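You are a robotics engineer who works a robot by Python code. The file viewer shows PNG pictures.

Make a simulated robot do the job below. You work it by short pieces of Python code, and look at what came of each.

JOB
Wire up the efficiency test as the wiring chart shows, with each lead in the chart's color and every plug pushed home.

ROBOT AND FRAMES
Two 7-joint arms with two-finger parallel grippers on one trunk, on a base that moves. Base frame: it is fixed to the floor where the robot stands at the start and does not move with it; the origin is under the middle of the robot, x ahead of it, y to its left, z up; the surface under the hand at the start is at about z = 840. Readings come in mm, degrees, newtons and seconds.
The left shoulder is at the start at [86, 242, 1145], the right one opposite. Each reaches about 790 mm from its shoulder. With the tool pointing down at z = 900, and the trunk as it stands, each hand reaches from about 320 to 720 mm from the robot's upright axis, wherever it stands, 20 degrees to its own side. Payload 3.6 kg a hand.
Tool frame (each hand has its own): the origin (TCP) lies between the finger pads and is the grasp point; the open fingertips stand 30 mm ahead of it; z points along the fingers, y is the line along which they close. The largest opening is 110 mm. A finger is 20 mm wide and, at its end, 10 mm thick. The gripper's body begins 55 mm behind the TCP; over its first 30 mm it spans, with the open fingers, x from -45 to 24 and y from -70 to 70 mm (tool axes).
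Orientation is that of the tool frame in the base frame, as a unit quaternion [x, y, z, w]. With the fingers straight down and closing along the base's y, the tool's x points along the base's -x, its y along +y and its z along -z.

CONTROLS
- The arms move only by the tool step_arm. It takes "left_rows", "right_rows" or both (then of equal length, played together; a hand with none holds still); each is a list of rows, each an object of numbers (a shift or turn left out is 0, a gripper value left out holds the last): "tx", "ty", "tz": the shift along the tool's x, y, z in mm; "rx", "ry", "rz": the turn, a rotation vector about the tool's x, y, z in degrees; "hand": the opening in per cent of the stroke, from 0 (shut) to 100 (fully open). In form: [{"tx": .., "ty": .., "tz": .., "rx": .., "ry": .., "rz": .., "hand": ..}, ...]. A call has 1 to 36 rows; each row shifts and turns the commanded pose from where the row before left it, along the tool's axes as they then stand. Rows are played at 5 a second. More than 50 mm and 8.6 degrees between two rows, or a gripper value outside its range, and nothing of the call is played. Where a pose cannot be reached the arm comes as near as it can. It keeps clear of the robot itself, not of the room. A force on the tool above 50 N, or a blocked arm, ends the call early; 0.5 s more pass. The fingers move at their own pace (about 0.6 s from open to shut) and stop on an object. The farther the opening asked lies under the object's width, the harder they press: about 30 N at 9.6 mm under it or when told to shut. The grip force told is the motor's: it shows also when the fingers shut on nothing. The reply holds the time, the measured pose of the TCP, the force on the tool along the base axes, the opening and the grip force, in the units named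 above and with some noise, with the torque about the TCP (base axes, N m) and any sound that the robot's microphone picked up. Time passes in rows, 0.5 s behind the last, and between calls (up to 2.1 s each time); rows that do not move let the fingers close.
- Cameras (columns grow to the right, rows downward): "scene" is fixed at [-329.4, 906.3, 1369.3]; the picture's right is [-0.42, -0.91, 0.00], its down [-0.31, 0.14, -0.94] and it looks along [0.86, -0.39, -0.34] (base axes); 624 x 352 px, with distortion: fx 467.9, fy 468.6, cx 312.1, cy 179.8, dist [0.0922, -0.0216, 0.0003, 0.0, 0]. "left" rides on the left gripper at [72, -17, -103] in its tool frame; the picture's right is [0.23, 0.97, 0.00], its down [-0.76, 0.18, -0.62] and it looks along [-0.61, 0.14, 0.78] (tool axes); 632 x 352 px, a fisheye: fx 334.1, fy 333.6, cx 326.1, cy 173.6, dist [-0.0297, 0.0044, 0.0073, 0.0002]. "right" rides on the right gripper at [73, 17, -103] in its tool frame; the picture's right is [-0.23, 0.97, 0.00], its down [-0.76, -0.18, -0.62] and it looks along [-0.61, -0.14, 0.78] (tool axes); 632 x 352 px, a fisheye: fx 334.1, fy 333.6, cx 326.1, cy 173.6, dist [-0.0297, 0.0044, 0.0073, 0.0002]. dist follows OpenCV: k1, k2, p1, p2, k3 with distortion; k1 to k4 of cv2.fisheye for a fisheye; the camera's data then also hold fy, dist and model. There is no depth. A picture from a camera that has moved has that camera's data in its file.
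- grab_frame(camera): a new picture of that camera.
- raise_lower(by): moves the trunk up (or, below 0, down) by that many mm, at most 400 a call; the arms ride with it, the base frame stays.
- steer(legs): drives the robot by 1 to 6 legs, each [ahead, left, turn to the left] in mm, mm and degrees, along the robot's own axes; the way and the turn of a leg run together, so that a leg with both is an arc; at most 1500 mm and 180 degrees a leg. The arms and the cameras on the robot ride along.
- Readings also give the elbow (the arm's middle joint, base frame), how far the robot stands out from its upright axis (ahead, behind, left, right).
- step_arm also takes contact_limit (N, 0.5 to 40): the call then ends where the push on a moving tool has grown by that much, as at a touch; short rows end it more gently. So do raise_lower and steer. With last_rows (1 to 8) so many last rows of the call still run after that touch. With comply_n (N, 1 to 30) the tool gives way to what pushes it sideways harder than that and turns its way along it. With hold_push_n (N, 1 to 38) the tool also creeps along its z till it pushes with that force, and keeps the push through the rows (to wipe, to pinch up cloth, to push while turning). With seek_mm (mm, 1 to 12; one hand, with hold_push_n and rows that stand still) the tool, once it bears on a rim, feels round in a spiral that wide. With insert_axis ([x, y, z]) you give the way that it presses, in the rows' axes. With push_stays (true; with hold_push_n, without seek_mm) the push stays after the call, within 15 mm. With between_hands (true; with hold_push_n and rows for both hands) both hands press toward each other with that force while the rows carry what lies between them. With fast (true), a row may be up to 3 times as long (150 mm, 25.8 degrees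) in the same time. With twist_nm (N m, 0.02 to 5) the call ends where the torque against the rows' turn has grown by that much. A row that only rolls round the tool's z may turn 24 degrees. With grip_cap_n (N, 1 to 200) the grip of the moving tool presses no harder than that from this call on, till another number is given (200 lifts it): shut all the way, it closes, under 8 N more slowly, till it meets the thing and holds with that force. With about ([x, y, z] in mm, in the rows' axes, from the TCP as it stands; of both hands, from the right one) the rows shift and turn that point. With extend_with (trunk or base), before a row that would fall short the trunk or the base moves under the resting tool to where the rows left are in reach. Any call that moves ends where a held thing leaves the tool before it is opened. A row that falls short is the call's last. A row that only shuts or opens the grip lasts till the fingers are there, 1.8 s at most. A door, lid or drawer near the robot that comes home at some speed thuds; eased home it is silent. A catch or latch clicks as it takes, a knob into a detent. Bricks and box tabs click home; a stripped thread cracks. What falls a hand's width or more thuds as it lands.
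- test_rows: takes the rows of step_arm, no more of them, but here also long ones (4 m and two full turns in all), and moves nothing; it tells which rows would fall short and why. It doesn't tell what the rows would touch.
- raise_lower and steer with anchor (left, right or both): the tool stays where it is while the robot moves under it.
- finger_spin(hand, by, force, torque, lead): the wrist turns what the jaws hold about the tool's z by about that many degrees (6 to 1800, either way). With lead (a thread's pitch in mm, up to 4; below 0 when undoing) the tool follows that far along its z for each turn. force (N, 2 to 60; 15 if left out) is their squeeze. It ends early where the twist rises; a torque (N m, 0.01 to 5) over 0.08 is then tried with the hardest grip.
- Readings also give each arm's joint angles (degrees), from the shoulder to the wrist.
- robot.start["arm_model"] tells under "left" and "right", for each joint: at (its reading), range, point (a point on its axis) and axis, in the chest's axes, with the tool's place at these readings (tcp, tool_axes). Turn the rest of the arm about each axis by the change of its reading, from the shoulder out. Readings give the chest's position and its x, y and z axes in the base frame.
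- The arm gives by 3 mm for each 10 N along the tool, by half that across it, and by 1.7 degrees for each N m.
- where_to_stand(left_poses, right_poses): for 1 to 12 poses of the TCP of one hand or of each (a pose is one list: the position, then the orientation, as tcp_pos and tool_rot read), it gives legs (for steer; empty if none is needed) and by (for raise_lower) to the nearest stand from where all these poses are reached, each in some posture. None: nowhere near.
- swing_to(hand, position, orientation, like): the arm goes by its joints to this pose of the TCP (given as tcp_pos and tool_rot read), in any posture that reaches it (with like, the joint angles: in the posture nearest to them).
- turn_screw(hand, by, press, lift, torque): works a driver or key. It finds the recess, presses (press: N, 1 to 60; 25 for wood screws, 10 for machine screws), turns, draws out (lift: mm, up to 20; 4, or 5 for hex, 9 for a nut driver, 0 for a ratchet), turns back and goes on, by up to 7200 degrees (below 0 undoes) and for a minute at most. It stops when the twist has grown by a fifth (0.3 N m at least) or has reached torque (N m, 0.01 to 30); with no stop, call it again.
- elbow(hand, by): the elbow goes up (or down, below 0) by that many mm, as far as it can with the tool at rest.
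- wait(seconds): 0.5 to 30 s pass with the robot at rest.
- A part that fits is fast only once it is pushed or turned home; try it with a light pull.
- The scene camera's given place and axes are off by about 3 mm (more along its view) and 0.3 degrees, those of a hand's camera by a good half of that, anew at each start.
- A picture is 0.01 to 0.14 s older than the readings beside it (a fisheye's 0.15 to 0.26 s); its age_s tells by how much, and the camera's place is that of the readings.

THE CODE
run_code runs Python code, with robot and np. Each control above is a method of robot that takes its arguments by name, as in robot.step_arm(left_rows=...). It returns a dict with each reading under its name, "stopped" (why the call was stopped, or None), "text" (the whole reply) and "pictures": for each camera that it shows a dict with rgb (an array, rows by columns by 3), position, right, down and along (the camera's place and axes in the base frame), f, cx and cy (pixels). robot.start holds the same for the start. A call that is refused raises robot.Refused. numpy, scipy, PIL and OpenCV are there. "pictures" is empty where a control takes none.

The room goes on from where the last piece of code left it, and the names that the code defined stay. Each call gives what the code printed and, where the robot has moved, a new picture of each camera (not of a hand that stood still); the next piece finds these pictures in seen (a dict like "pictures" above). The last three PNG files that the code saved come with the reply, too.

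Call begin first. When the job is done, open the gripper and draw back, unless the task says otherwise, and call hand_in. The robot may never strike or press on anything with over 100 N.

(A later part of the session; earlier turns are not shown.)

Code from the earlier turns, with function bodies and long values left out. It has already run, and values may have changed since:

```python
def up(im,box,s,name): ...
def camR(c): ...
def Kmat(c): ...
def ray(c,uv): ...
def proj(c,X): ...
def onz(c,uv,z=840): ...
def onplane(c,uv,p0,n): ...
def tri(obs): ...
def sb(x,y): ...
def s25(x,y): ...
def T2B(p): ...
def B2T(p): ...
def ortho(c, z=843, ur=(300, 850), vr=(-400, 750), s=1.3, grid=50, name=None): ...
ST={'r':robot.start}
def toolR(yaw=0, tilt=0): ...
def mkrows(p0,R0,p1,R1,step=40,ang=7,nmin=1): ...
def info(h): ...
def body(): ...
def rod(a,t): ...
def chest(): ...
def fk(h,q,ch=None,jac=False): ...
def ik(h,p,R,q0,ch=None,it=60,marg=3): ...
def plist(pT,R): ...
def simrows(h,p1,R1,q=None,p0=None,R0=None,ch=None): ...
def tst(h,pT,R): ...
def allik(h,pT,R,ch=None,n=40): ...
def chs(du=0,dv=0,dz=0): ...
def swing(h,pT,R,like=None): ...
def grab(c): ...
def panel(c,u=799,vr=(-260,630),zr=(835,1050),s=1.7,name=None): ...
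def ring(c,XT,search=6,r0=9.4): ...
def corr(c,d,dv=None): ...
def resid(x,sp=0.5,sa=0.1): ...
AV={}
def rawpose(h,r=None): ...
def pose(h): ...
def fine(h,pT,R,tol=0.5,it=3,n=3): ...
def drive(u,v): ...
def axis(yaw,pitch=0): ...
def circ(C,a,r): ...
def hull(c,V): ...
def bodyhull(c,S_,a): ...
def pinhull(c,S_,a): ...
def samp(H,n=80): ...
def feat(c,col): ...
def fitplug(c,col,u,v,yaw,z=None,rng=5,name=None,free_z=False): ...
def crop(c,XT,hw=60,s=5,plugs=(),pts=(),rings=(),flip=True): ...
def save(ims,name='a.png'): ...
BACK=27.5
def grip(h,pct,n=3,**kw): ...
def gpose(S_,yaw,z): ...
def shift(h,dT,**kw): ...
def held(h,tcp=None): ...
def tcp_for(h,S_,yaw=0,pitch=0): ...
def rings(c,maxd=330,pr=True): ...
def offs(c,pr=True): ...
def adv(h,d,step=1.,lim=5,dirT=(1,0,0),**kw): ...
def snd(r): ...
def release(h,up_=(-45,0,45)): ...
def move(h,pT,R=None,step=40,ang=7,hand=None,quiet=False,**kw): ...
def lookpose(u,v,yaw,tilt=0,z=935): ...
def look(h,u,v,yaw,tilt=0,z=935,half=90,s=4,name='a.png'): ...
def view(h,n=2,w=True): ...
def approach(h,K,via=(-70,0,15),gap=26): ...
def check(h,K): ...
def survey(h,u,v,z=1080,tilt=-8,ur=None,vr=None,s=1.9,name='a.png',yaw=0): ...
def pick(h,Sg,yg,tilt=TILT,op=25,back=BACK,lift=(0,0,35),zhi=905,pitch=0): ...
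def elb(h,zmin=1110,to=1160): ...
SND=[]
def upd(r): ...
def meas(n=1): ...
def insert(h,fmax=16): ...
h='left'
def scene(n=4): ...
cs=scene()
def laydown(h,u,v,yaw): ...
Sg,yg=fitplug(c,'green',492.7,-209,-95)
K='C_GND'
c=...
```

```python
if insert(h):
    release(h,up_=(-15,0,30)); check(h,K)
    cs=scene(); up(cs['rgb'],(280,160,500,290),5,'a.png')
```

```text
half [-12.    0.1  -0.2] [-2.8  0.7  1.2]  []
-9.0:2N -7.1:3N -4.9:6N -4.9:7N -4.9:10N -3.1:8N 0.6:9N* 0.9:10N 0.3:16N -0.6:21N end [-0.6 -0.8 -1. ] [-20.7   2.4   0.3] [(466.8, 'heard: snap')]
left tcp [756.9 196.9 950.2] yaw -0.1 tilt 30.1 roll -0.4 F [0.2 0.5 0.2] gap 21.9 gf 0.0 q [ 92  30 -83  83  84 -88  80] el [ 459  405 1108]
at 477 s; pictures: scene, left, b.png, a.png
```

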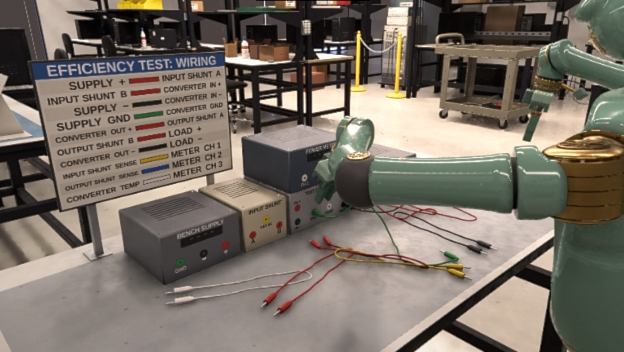

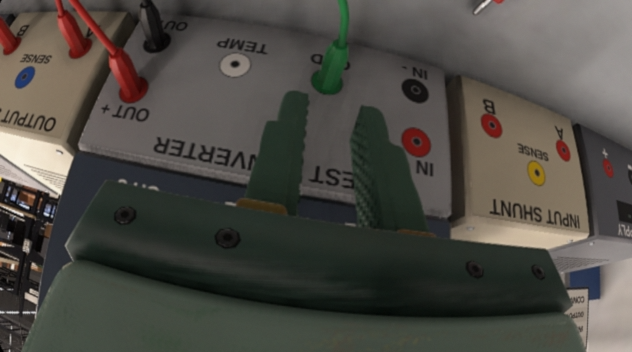

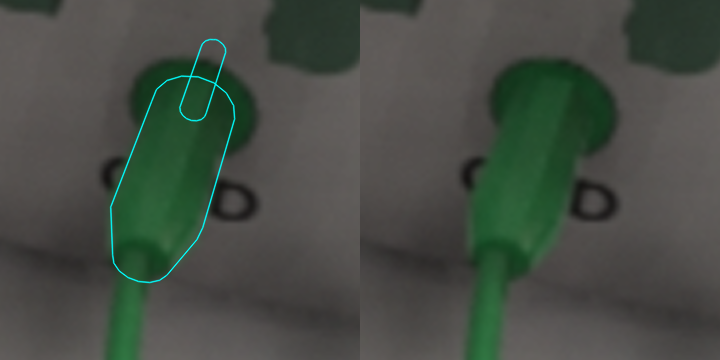

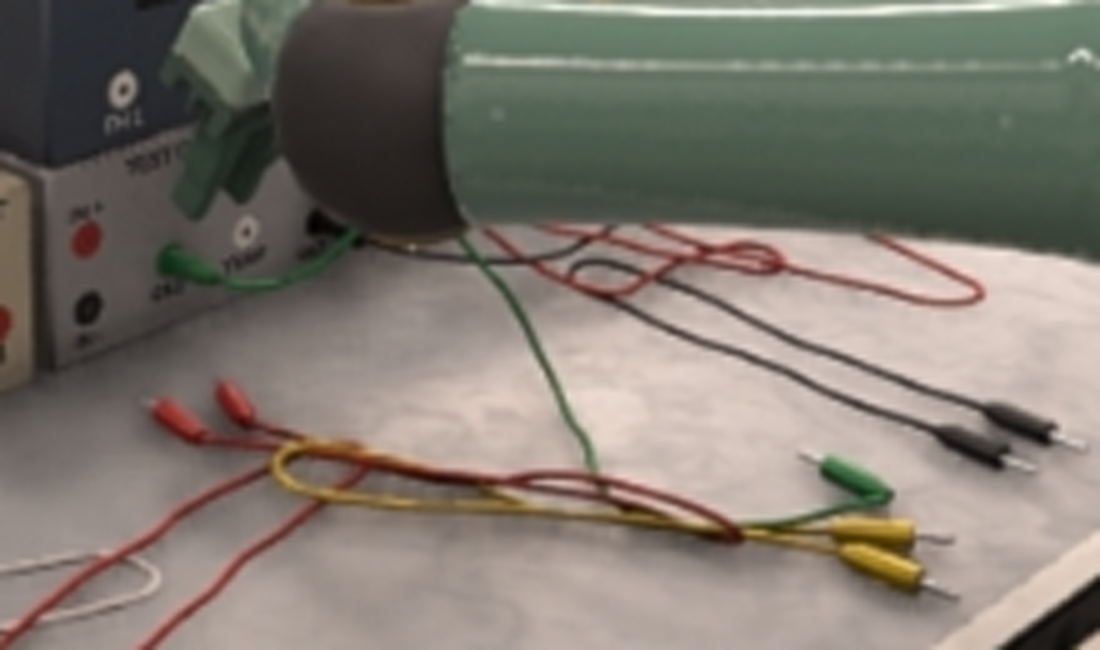

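```python
shift(h,[-15,25,35],step=8,contact_limit=2.5)
elb(h,1300,1210)
cs=scene(); up(cs['rgb'],(280,160,500,290),5,'a.png')
```

```text
left tcp [741.4 221.8 984.6] yaw -0.1 tilt 29.9 roll -0.2 F [ 0.4 -0.3  0.1] gap 21.9 gf 0.1 q [ 95  36 -81  89  89 -92  81] el [ 449  430 1126]
elbow 1126 -> 1214
at 480 s; pictures: scene, left, a.png
```

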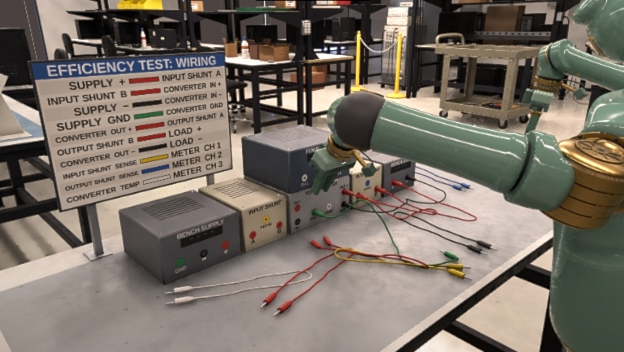

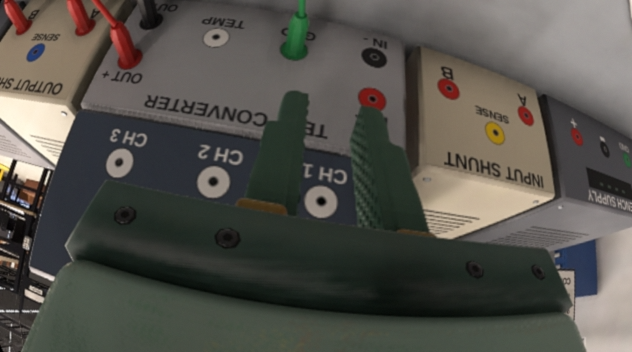

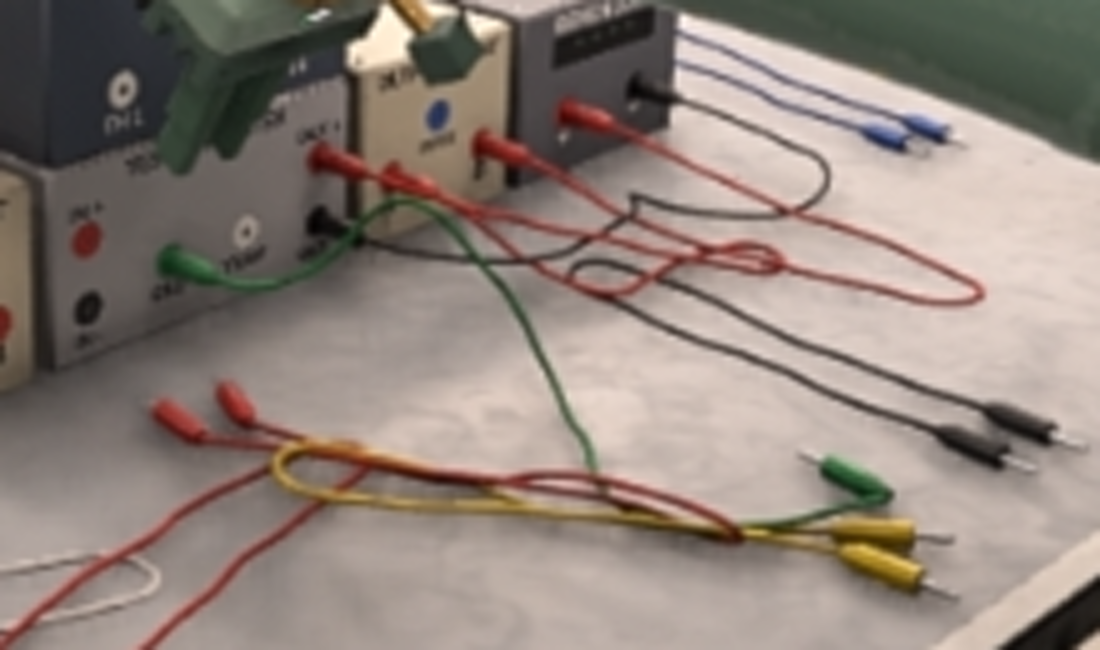

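```python
move(h,[700,280,1000],toolR(-5,10),hand=100,quiet=True)
c=look(h,712,275,-5,z=955,half=60,s=4)
Sa,ya=fitplug(c,'red',714,273,-10); Sb,yb=fitplug(c,'red',708,238,-25)
save([crop(c,s_-12*axis(y_),45,4,[(s_,axis(y_))]) for s_,y_ in ((Sa,ya),(Sb,yb))],'b.png')
```

```text
left tcp [674.4 278.5 955.8] yaw -5.2 tilt -0.4 roll 0.2 F [-0.1 -0.2 -0.1] gap 109.6 gf 0.0 q [ 117   36 -116   80  133  -92   62] el [ 442  434 1202]
plug centre [709.6 274.8] yaw -9.1 score 0.384
plug centre [703.6 243. ] yaw -25.7 score 0.394
at 483 s; pictures: scene, left, a.png, b.png
```

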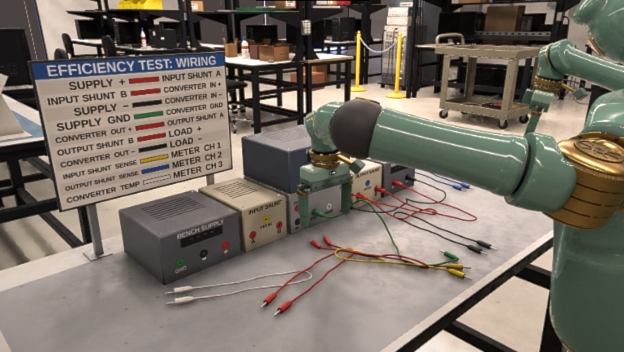

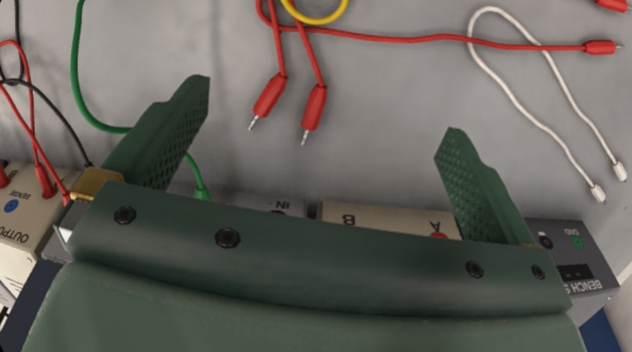

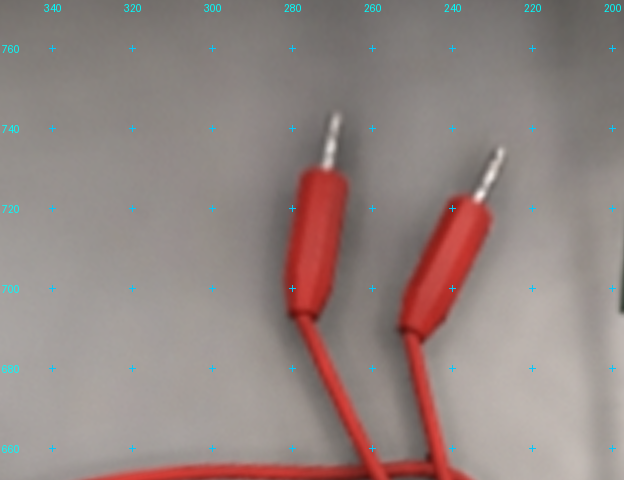

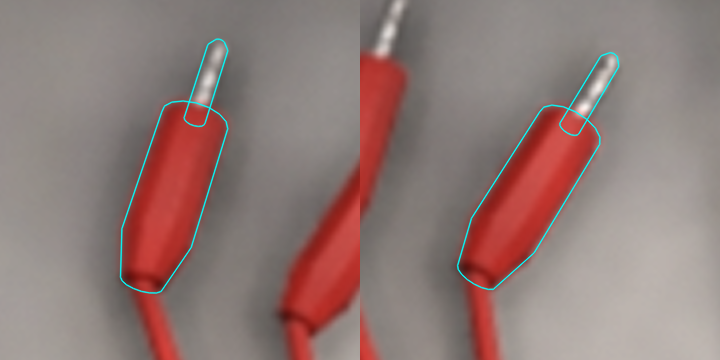

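```python
K='I_B'
if pick(h,Sa,ya,op=18,lift=(5,5,30)):
    c=approach(h,K,via=(-55,0,5))
    save([crop(c,held(h)[0],60,3,[held(h)],rings=[ST['Jt']])],'c.png')
    if insert(h): release(h); check(h,K)
```

```text
touch at +0.0 True [ 0.1 -0.3  1. ]
left tcp [698.3 276.3 871.3] yaw -8.9 tilt 30.0 roll -0.1 F [-0.3 -0.1  0.8] gap 11.0 gf 29.5 q [ 104   46 -115   98   77  -56   72] el [ 417  479 1146]
in hand [-11.9   0.2  36.1]
gap 11.0 F [ 0.4  0.2 -0.8]
S_-(-0.1,0.4) S_+(0.1,0.5) C_IN-(0.8,0.5) C_TEMP(0.9,0.5)
  offset [0.5 0.6 0.2] rms px 0.08
err [-32.4  -0.2   0. ] F [-0.2 -0.3 -0.3]
err [-25.5  -0.2  -0.6] ax [57.3  0.1  0.2]
left tcp [747.3 314.  905.9] yaw 0.1 tilt 30.2 roll -0.0 F [-0.1  0.3 -0.7] gap 11.0 gf 29.6 q [ 106   44 -112   86   86  -59   69] el [ 420  468 1154]
half [-11.9  -0.2  -1.3] [-5.4 -0.3 -0.9]  []
-9.3:4N -7.5:4N -6.7:9N -5.7:9N -1.9:9N -2.3:9N* -0.5:9N -0.4:15N 0.2:18N end [ 0.2 -1.3 -1.9] [-18.5  -0.2  -0.3] [(509.0, 'heard: snap')]
left tcp [726.8 313.4 964.9] yaw 0.2 tilt 29.9 roll -0.1 F [-0.6  0.2 -0.6] gap 21.8 gf 0.1 q [ 113   48 -111   93   92  -67   71] el [ 406  485 1186]
at 518 s; pictures: scene, left, a.png, c.png, b.png
```

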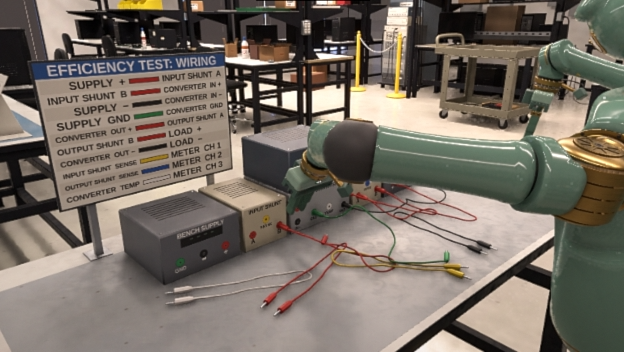

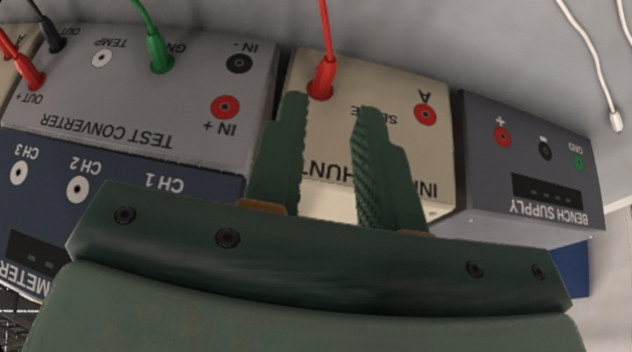

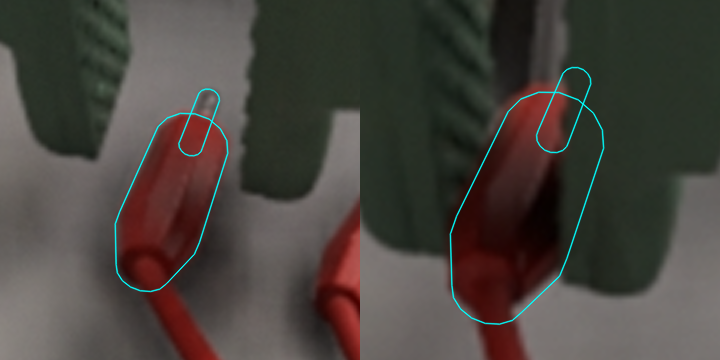

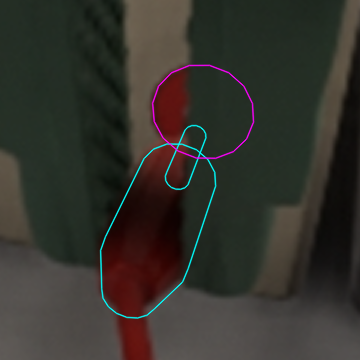

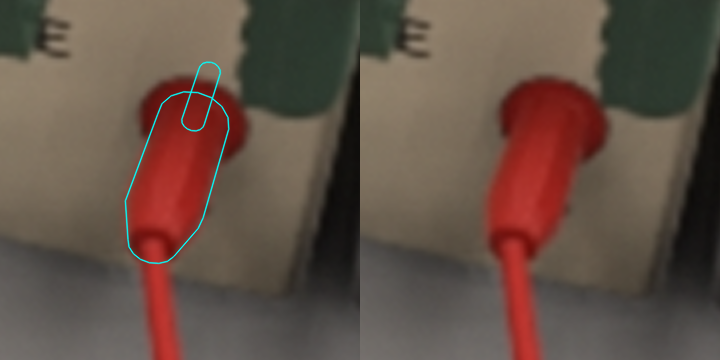

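```python
move(h,[640,260,1040],toolR(0,10),hand=100,quiet=True)
c=survey(h,500,200,1080,-5,ur=(440,780),vr=(-40,460),s=2.4)
cs=scene(); up(cs['rgb'],(260,180,500,300),5,'b.png')
```

```text
left tcp [ 496.8  202.1 1083.5] yaw -0.3 tilt -5.1 roll -0.1 F [0.5 0.2 0. ] gap 109.7 gf 0.1 q [ 140   41 -114  117  154 -100   97] el [ 379  456 1302]
at 521 s; pictures: scene, left, a.png, b.png
```

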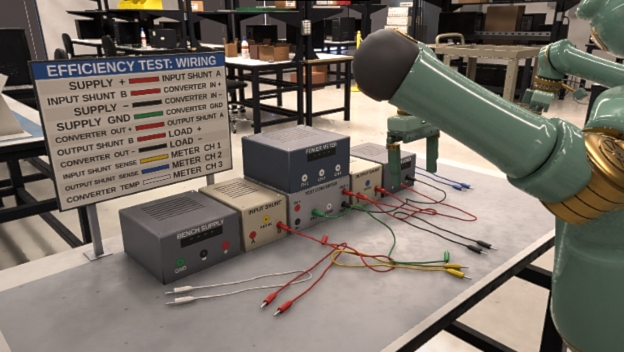

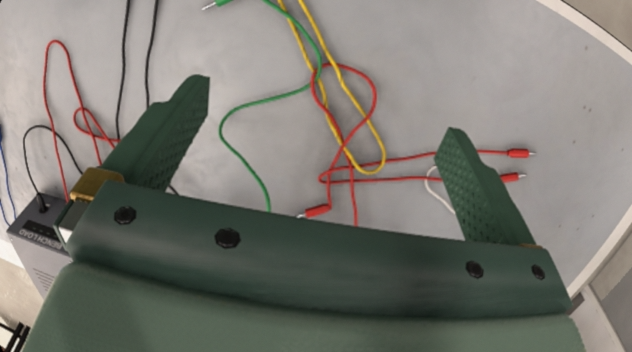

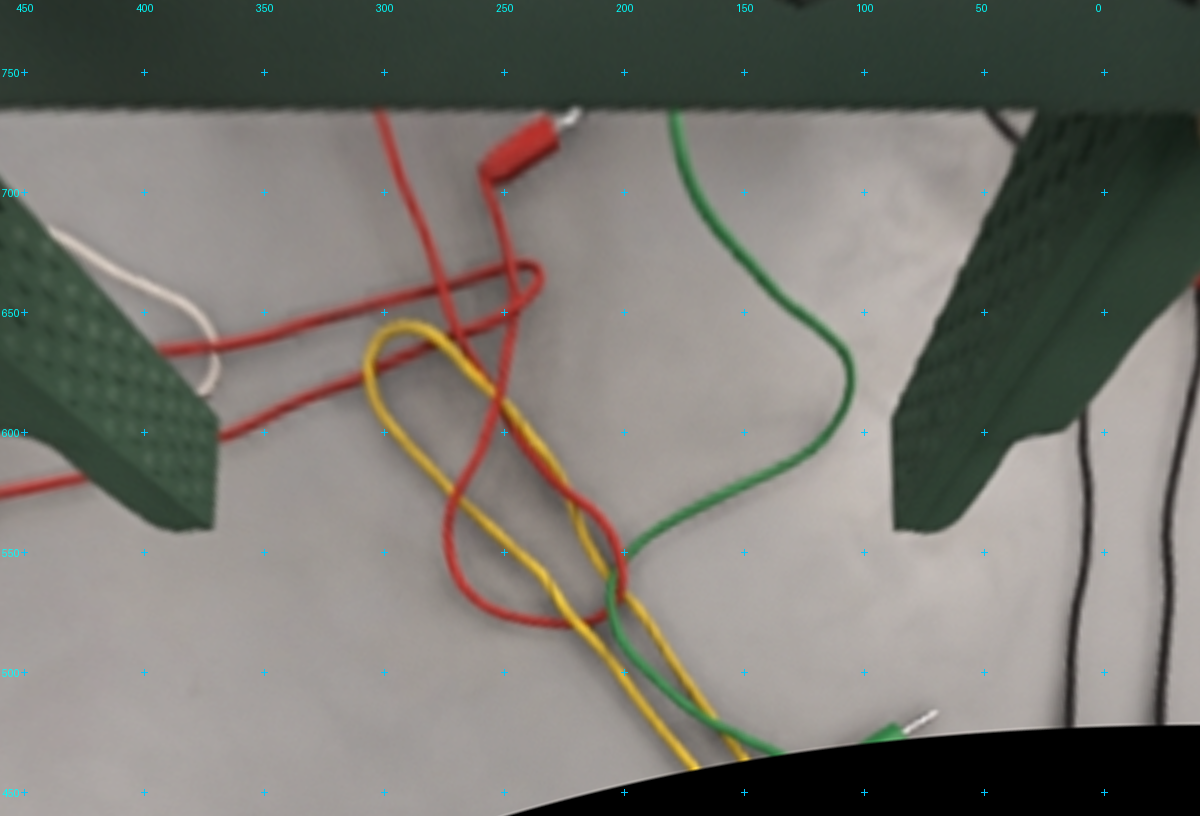

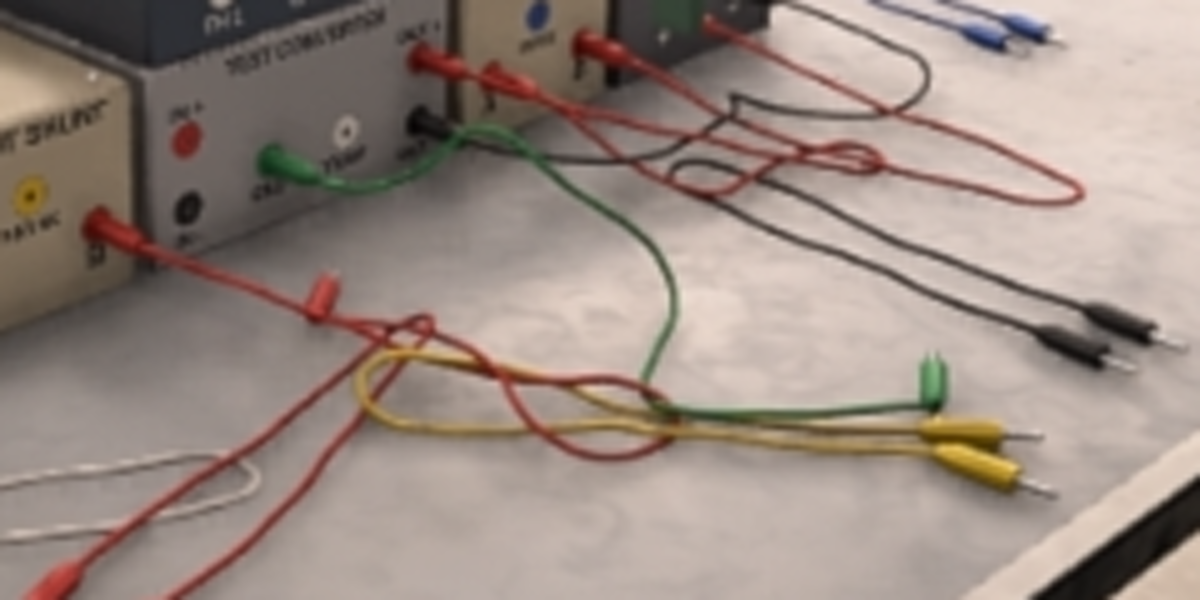

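```python
drive(95,220)
move(h,[660,330,990],toolR(-30,5),quiet=True)
c=look(h,718,243,-45,z=950,half=50,s=4,name='b.png')
Sg,yg=fitplug(c,'red',718,243,-58)
save([crop(c,Sg-12*axis(yg),45,4,[(Sg,axis(yg))])],'c.png')
```

```text
None
base [100.4 216.8] hd 0.4 chest [ 161.1  221.3 1153.1] bow 10.3 travel [-267.0, 496.0] out [477.0, 316.0, 498.0, 614.0] t 523.3
left tcp [693.8 266.4 951.9] yaw -44.7 tilt -0.2 roll -0.2 F [ 0.3 -0.3 -0.6] gap 109.7 gf 0.1 q [ 105    7 -101   60  131 -100   38] el [ 492  472 1170]
plug centre [715.1 244.4] yaw -56.1 score 0.393
at 526 s; pictures: scene, right, left, b.png, c.png
```

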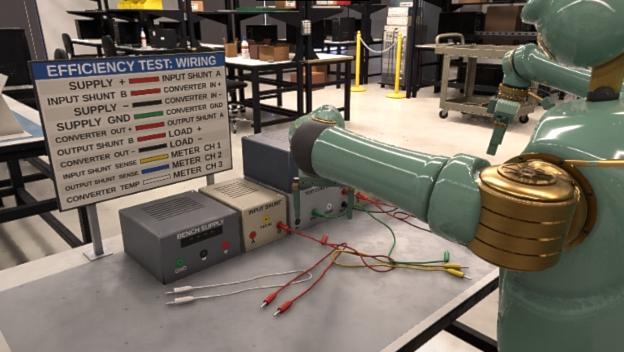

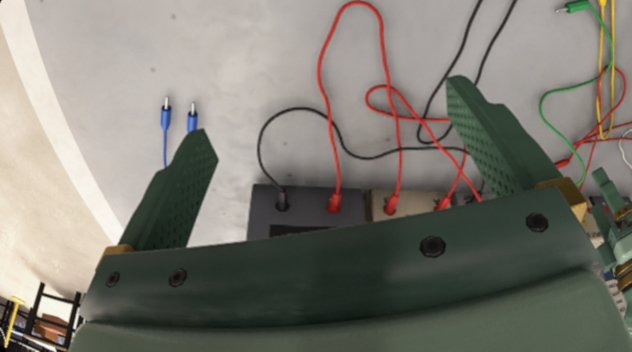

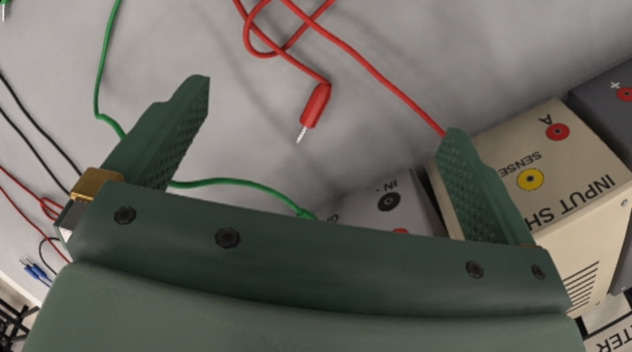

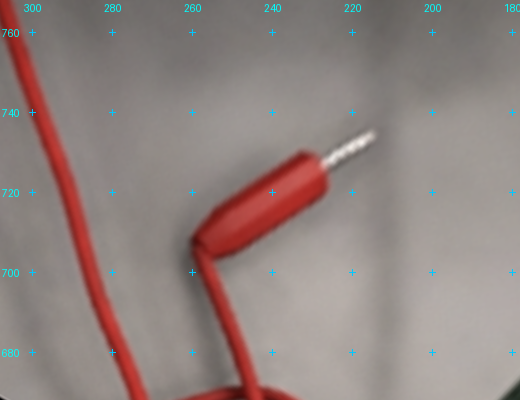

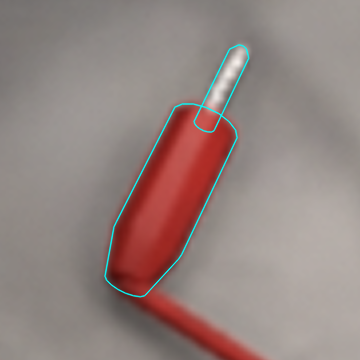

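```python
okL=pick('left',Sg,yg,op=21,lift=(-5,0,45))
if okL:
    move('left',*tcp_for('left',[690,400,920],yaw=-20),step=15)
    h='right'
    move(h,[480,-60,1000],toolR(100,0),quiet=True); elb(h)
    print(simrows(h,*[(T2B(p),R) for p,R in [lookpose(440,-3,170,0,940)]][0]))
    c=look(h,440,-3,170,z=940,half=60,s=4,name='b.png')
    Sa,ya=fitplug(c,'black',440,16,177); Sb,yb=fitplug(c,'black',437,-22,180)
    save([crop(c,s_-12*axis(y_),45,4,[(s_,axis(y_))]) for s_,y_ in ((Sa,ya),(Sb,yb))],'c.png')
```

```text
touch at +0.2 True [-0.   0.2  0.4]
left tcp [708.  253.7 871.3] yaw -56.4 tilt 29.9 roll -0.0 F [-0.6 -0.4  1.4] gap 10.8 gf 29.6 q [ 89  22 -93  77  97 -59  15] el [ 475  551 1089]
in hand [-12.3   0.8  36.2]
gap 10.8 F [ 0.2  0.6 -0.2]
left tcp [662.3 411.4 945.1] yaw -20.1 tilt 29.9 roll 0.2 F [-1.1  0.1 -0.6] gap 10.8 gf 29.8 q [101  49 -98 109  86 -72  67] el [ 409  675 1149]
(array([  62.7,   53.3,  -51.5,  134.3,  133.5, -141.1,  -43.4]), np.float64(0.20111314413266823))
right tcp [469.6  -9.1 939.8] yaw 170.4 tilt -0.1 roll 0.4 F [1.  0.4 1. ] gap 109.5 gf 0.0 q [  63   54  -52  134  133 -141  -44] el [ 358 -260 1041]
plug centre [444.1  15.8] yaw 174.9 score 0.205
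plug centre [440.9 -22. ] yaw 175.0 score 0.197
at 546 s; pictures: scene, right, left, a.png, b.png, c.png
```

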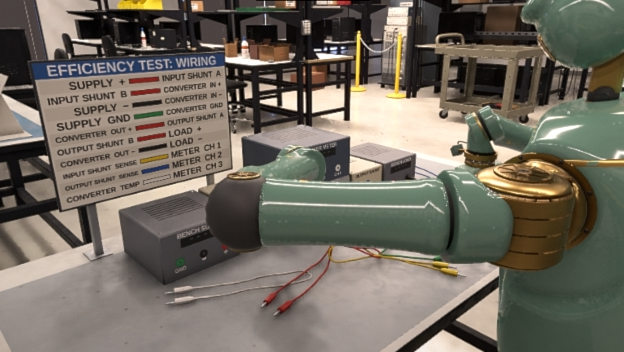

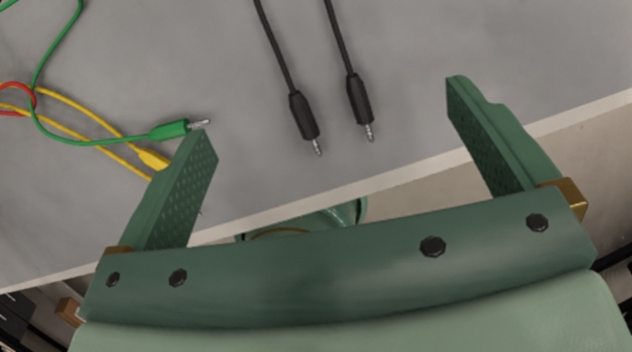

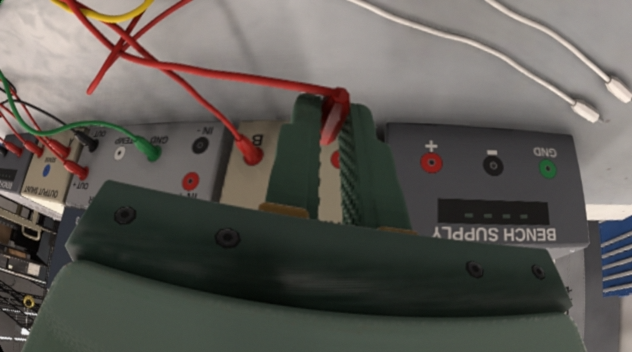

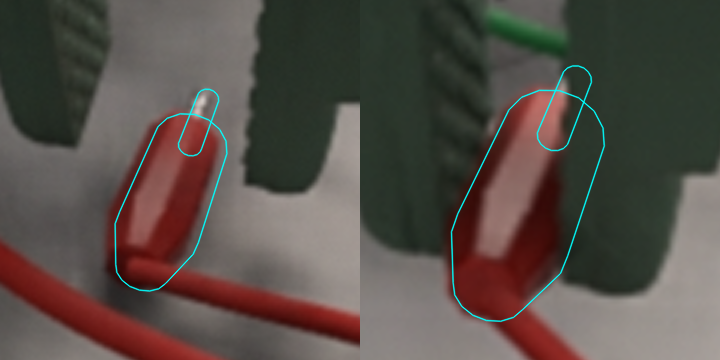

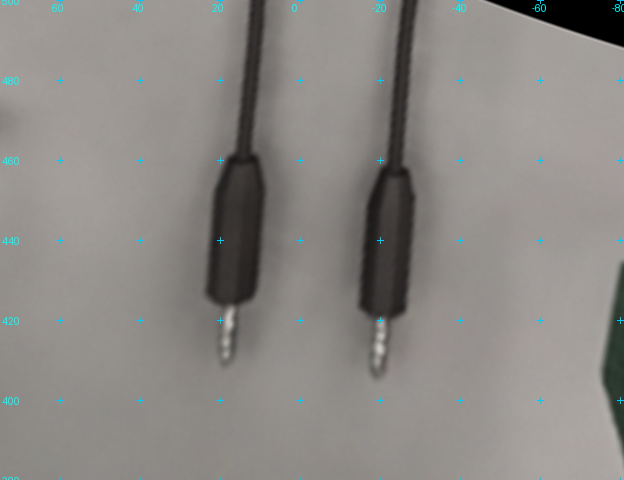

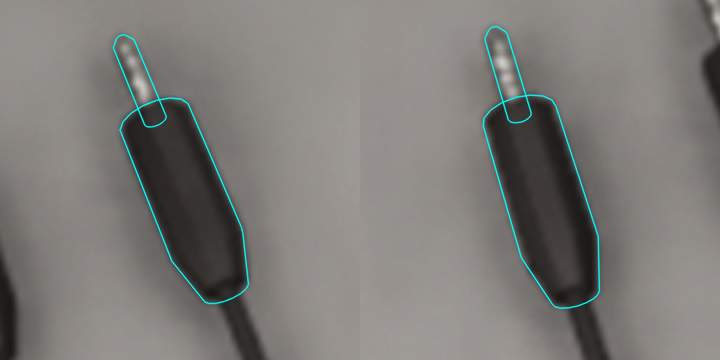

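```python
elb(h,1200,1200); info(h)
p=Sa-BACK*axis(ya); p[2]=871
tst(h,p,toolR(ya,30)); tst(h,p,toolR(ya,25))
```

```text
elbow 1041 -> 1191 
right tcp [467.5  -7.1 940.1] yaw 170.0 tilt 0.0 roll 0.3 F [-0.5  0.3 -0.2] gap 109.5 gf 0.1 q [ 115   57 -113  134  116  -92  -68] el [ 371 -269 1191]
every row is in reach | model [ 101.1   45.  -115.3  110.   139.3  -94.1  -88.8] 0.007144095929508581
every row is in reach | model [ 101.7   46.6 -114.9  114.   133.1  -91.4  -86.3] 0.008242008800740006
at 548 s; pictures: scene
```

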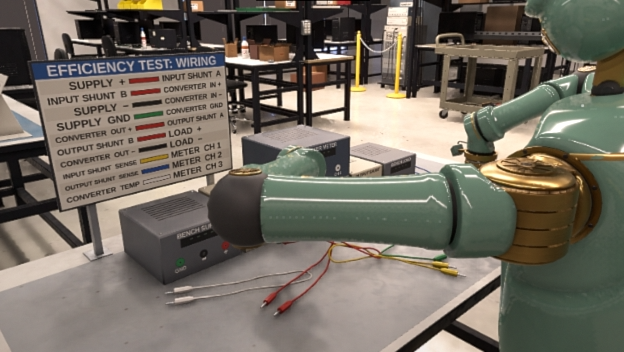

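```python
shift('left',[-10,20,-5],quiet=True)
K='C_IN-'
if pick(h,Sa,ya,op=23,lift=(0,5,45)):
    move(h,*tcp_for(h,[470,110,935],yaw=110),step=15,quiet=True)
    move(h,*tcp_for(h,[590,215,950],yaw=45),step=15,quiet=True); meas(1); print(AV[h+'F'])
    move(h,*tcp_for(h,[700,250,925],yaw=5),step=15); meas(1); print(AV[h+'F'])
    c=approach(h,K,via=(-60,0,12))
    save([crop(c,held(h)[0],60,3,[held(h)],rings=[ST['Jt']])],'c.png')
```

```text
touch at -0.8 True [-1.2  0.2  1.5]
right tcp [453.9  13.7 871.7] yaw 175.1 tilt 30.1 roll 0.5 F [-1.4  0.9  1.7] gap 11.0 gf 29.7 q [ 103   46 -115  112  140  -96  -87] el [ 420 -225 1148]
in hand [-10.4  -1.5  35.8]
gap 11.0 F [-0.5 -0.3  0.1]
[0.3 0.5 0.2]
right tcp [673.6 247.8 950.9] yaw 4.4 tilt 29.8 roll -0.3 F [ 0.2  0.2 -0.1] gap 11.0 gf 29.4 q [ 124   -1 -126   87  100  -61  105] el [ 479    6 1254]
[ 0.3 -0.4 -0.6]
I_A(0.3,-0.9) C_TEMP(0.6,-0.5)
  offset [ 0.2  0.4 -0.8] rms px 0.20
err [-32.3  -0.1  -0.9] F [0.2 0.5 0.8]
err [-25.9   0.8   0. ] ax [57.3 -0.1 -0.2]
right tcp [749.  255.2 895.7] yaw -0.1 tilt 29.8 roll 0.3 F [-0.2 -0.3 -0.6] gap 11.0 gf 30.3 q [ 108   -7 -123   59  101  -63   92] el [ 490   39 1168]
at 571 s; pictures: scene, right, left, a.png, c.png
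```

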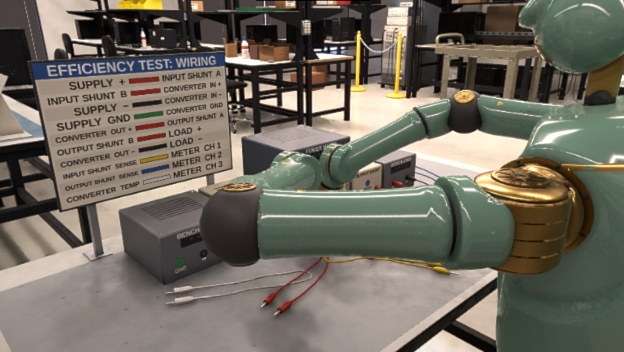

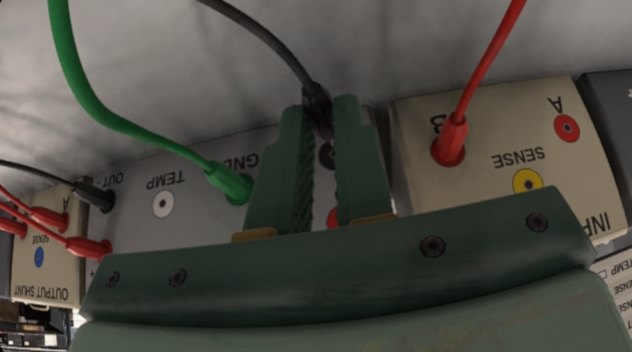

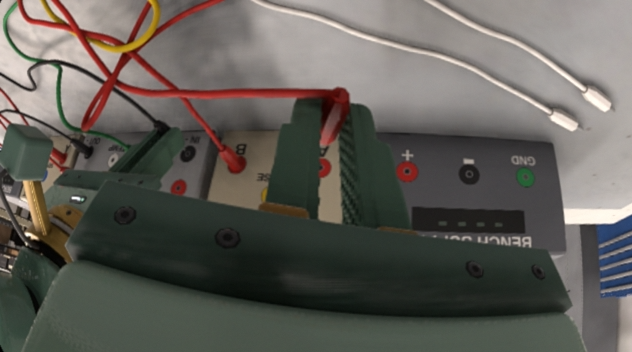

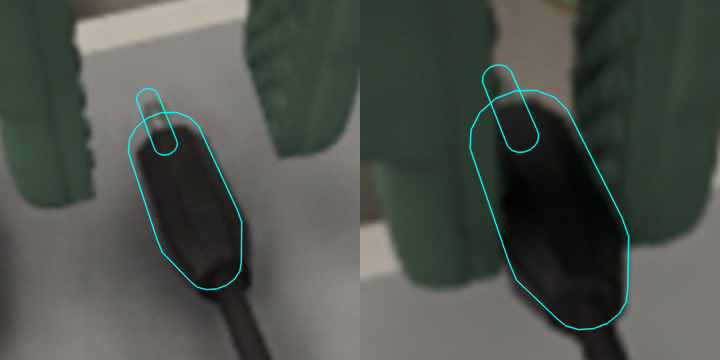

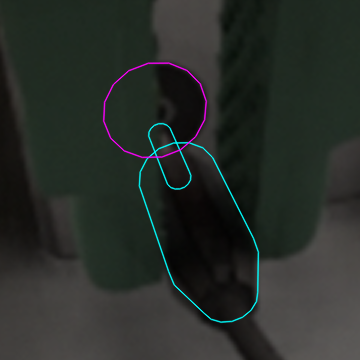

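```python
ok=insert(h)
if ok: release(h); check(h,K)
```

```text
half [-14.7  -0.8  -0.1] [ 2.1 -2.9  1.5] stopped []
RIM?
at 575 s; pictures: scene, right
```

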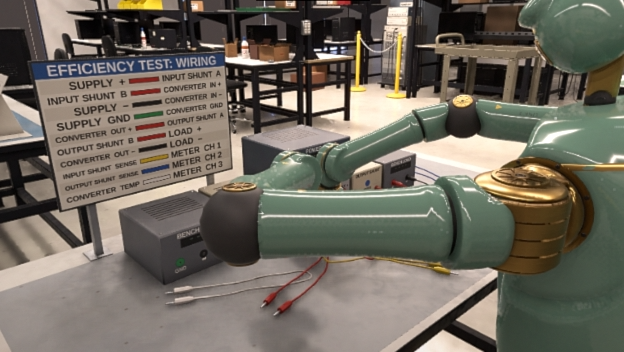

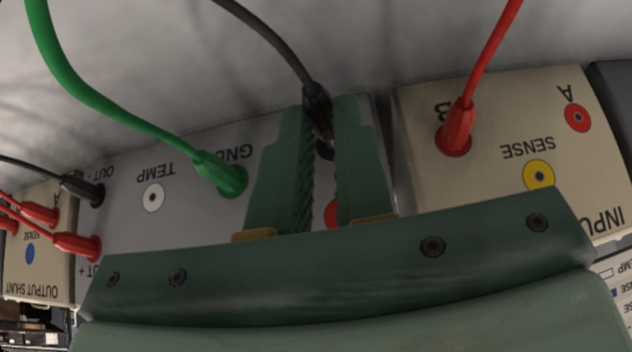

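```python
def push(h,fmax=16,n0=None):
    Jt=ST['Jt']; log=[]; n0=len(SND) if n0 is None else n0; e=held(h)[0]-Jt
    for i in range(18):
        n1=len(SND); r=adv(h,3 if e[0]<-7.5 else 1.5,1,lim=9); c=view(h,n=1); e=held(h)[0]-Jt; F=AV[h+'F']
        log.append('%.1f:%.0fN%s'%(e[0],-F[0],'*' if len(SND)>n1 else ''))
        if F[0]<-fmax or e[0]>4.5 or (e[0]<-12 and F[0]<-9): break
    snap=len(SND)>n0
    print(' '.join(log),'end',e,F,SND[n0:] if snap else 'no snap')
    return snap and e[0]>-3.5 and F[0]<-fmax
def insert(h,fmax=16):
    Jt=ST['Jt']; e=held(h)[0]-Jt; n0=len(SND)
    r=adv(h,-11-e[0],1.2,lim=6,dirT=np.array([-11-e[0],-e[1]*.7,-e[2]*.7])/(-11-e[0])); c=view(h,n=1); e=held(h)[0]-Jt; F=AV[h+'F']
    print('half',e,F,'stopped' if r['stopped'] else '',snd(r))
    if e[0]<-16.5: print('RIM?'); return False
    return push(h,fmax,n0)
ok=push(h)
if ok: release(h); check(h,K)
```

```text
-11.0:4N -9.3:2N -5.7:4N -5.2:5N -3.9:7N -2.9:9N 0.1:8N 0.9:9N* 1.6:9N 0.8:15N 2.0:19N end [ 2.  -2.2 -1.8] [-18.5  -6.9   2.3] [(584.7, 'heard: snap')]
OFF by 6.8 mm 0.8 deg []
right tcp [730.6 255.2 954.8] yaw 0.1 tilt 30.1 roll 0.0 F [-0.2  0.3 -0.2] gap 22.3 gf 0.1 q [ 115   -3 -118   68  104  -70   96] el [ 485   20 1209]
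at 595 s; pictures: scene, right, b.png
```

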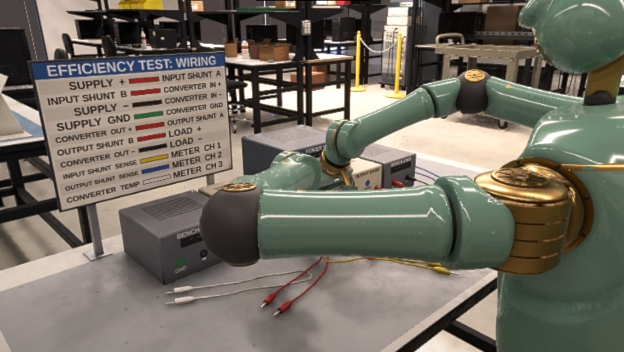

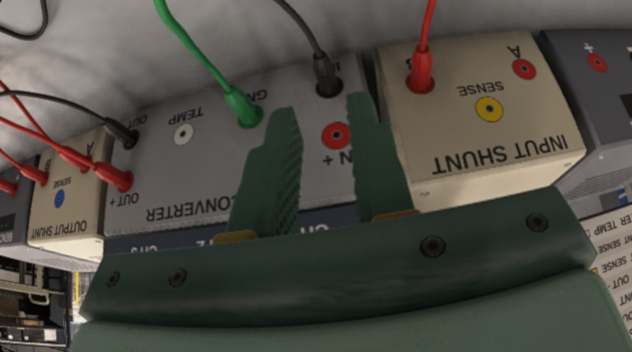

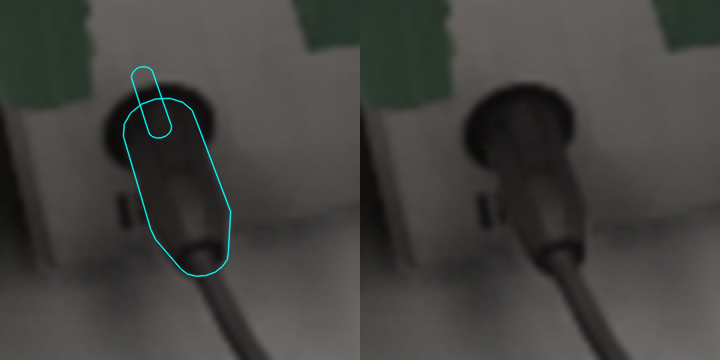

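```python
move('right',[660,220,1040],toolR(0,25),quiet=True)
move('right',[540,-130,1070],toolR(20,10),hand=100,quiet=True)
h='left'; K='C_IN+'
move(h,*tcp_for(h,[700,330,935],yaw=-5),step=15,quiet=True)
c=approach(h,K,via=(-65,0,12))
save([crop(c,held(h)[0],60,3,[held(h)],rings=[ST['Jt']])],'c.png')
```

```text
S_+(0.3,-0.0) I_A(-0.0,0.1) I_S(-0.2,0.3) C_TEMP(-1.1,-0.0) M3(-1.4,0.5)
  offset [-0.8 -0.7  0.5] rms px 0.08
err [-33.4   1.8  -0.9] F [ 0.1 -0.4 -0.8]
err [-26.5  -0.    0.5] ax [57.3  0.2 -0.2]
left tcp [745.4 252.5 933.7] yaw 0.2 tilt 29.8 roll -0.1 F [-0.3  0.3  0.2] gap 10.8 gf 29.8 q [ 99  11 -98  74  87 -83  93] el [ 491  494 1135]
at 604 s; pictures: scene, right, left, c.png
```

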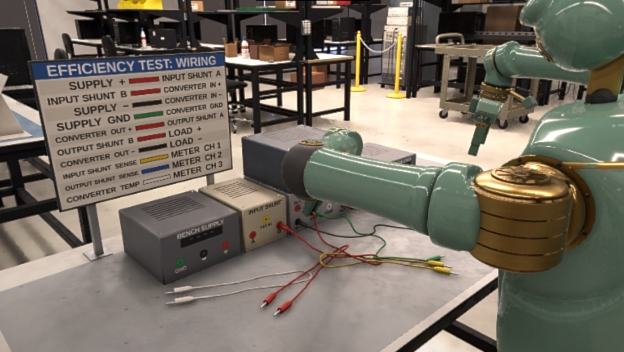

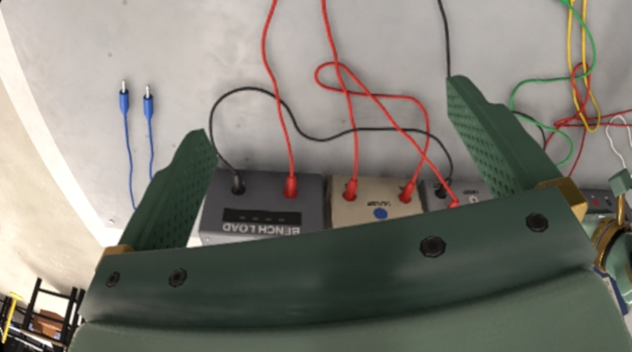

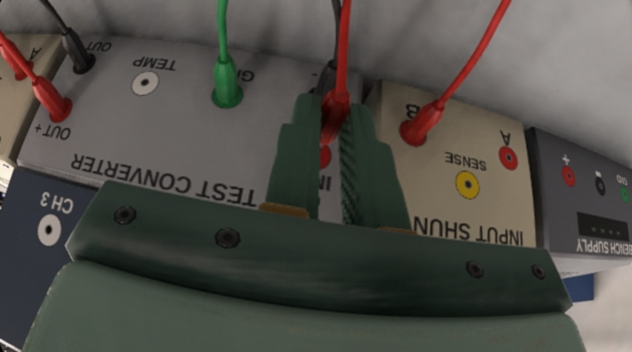

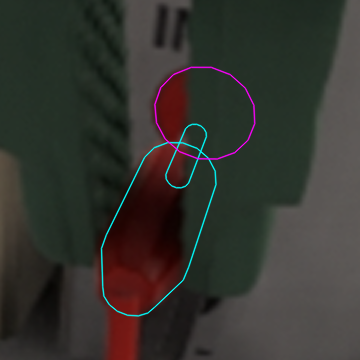

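```python
if insert(h):
    release(h); check(h,K)
    move(h,[640,300,1050],toolR(0,15),hand=100,quiet=True); elb(h,1250,1260)
    c=survey(h,490,290,1130,-5,ur=(440,810),vr=(-80,660),s=1.8)
    cs=scene(); up(cs['rgb'],(150,180,500,325),4,'c.png')
```

```text
half [-11.5  -0.1  -0.7] [-2.   2.2 -0.7]  []
-7.9:3N -4.4:3N -4.4:6N -3.8:7N -3.7:10N 0.3:8N* 0.8:9N 1.7:11N 1.4:16N end [ 1.4 -0.4  0.3] [-16.2   3.7  -1.4] [(615.0, 'heard: snap')]
left tcp [726.6 253.9 992.5] yaw 0.5 tilt 30.1 roll 0.1 F [-0.3 -0.9 -0.9] gap 22.1 gf 0.1 q [105  13 -95  80  94 -91  98] el [ 490  506 1169]
elbow 1222 -> 1263 
left tcp [ 492.   290.8 1128.6] yaw -0.1 tilt -5.0 roll 0.2 F [0.7 0.6 0.2] gap 110.1 gf 0.0 q [ 141   24 -104  107  163 -103  108] el [ 409  566 1334]
at 629 s; pictures: scene, left, b.png, a.png, c.png
```

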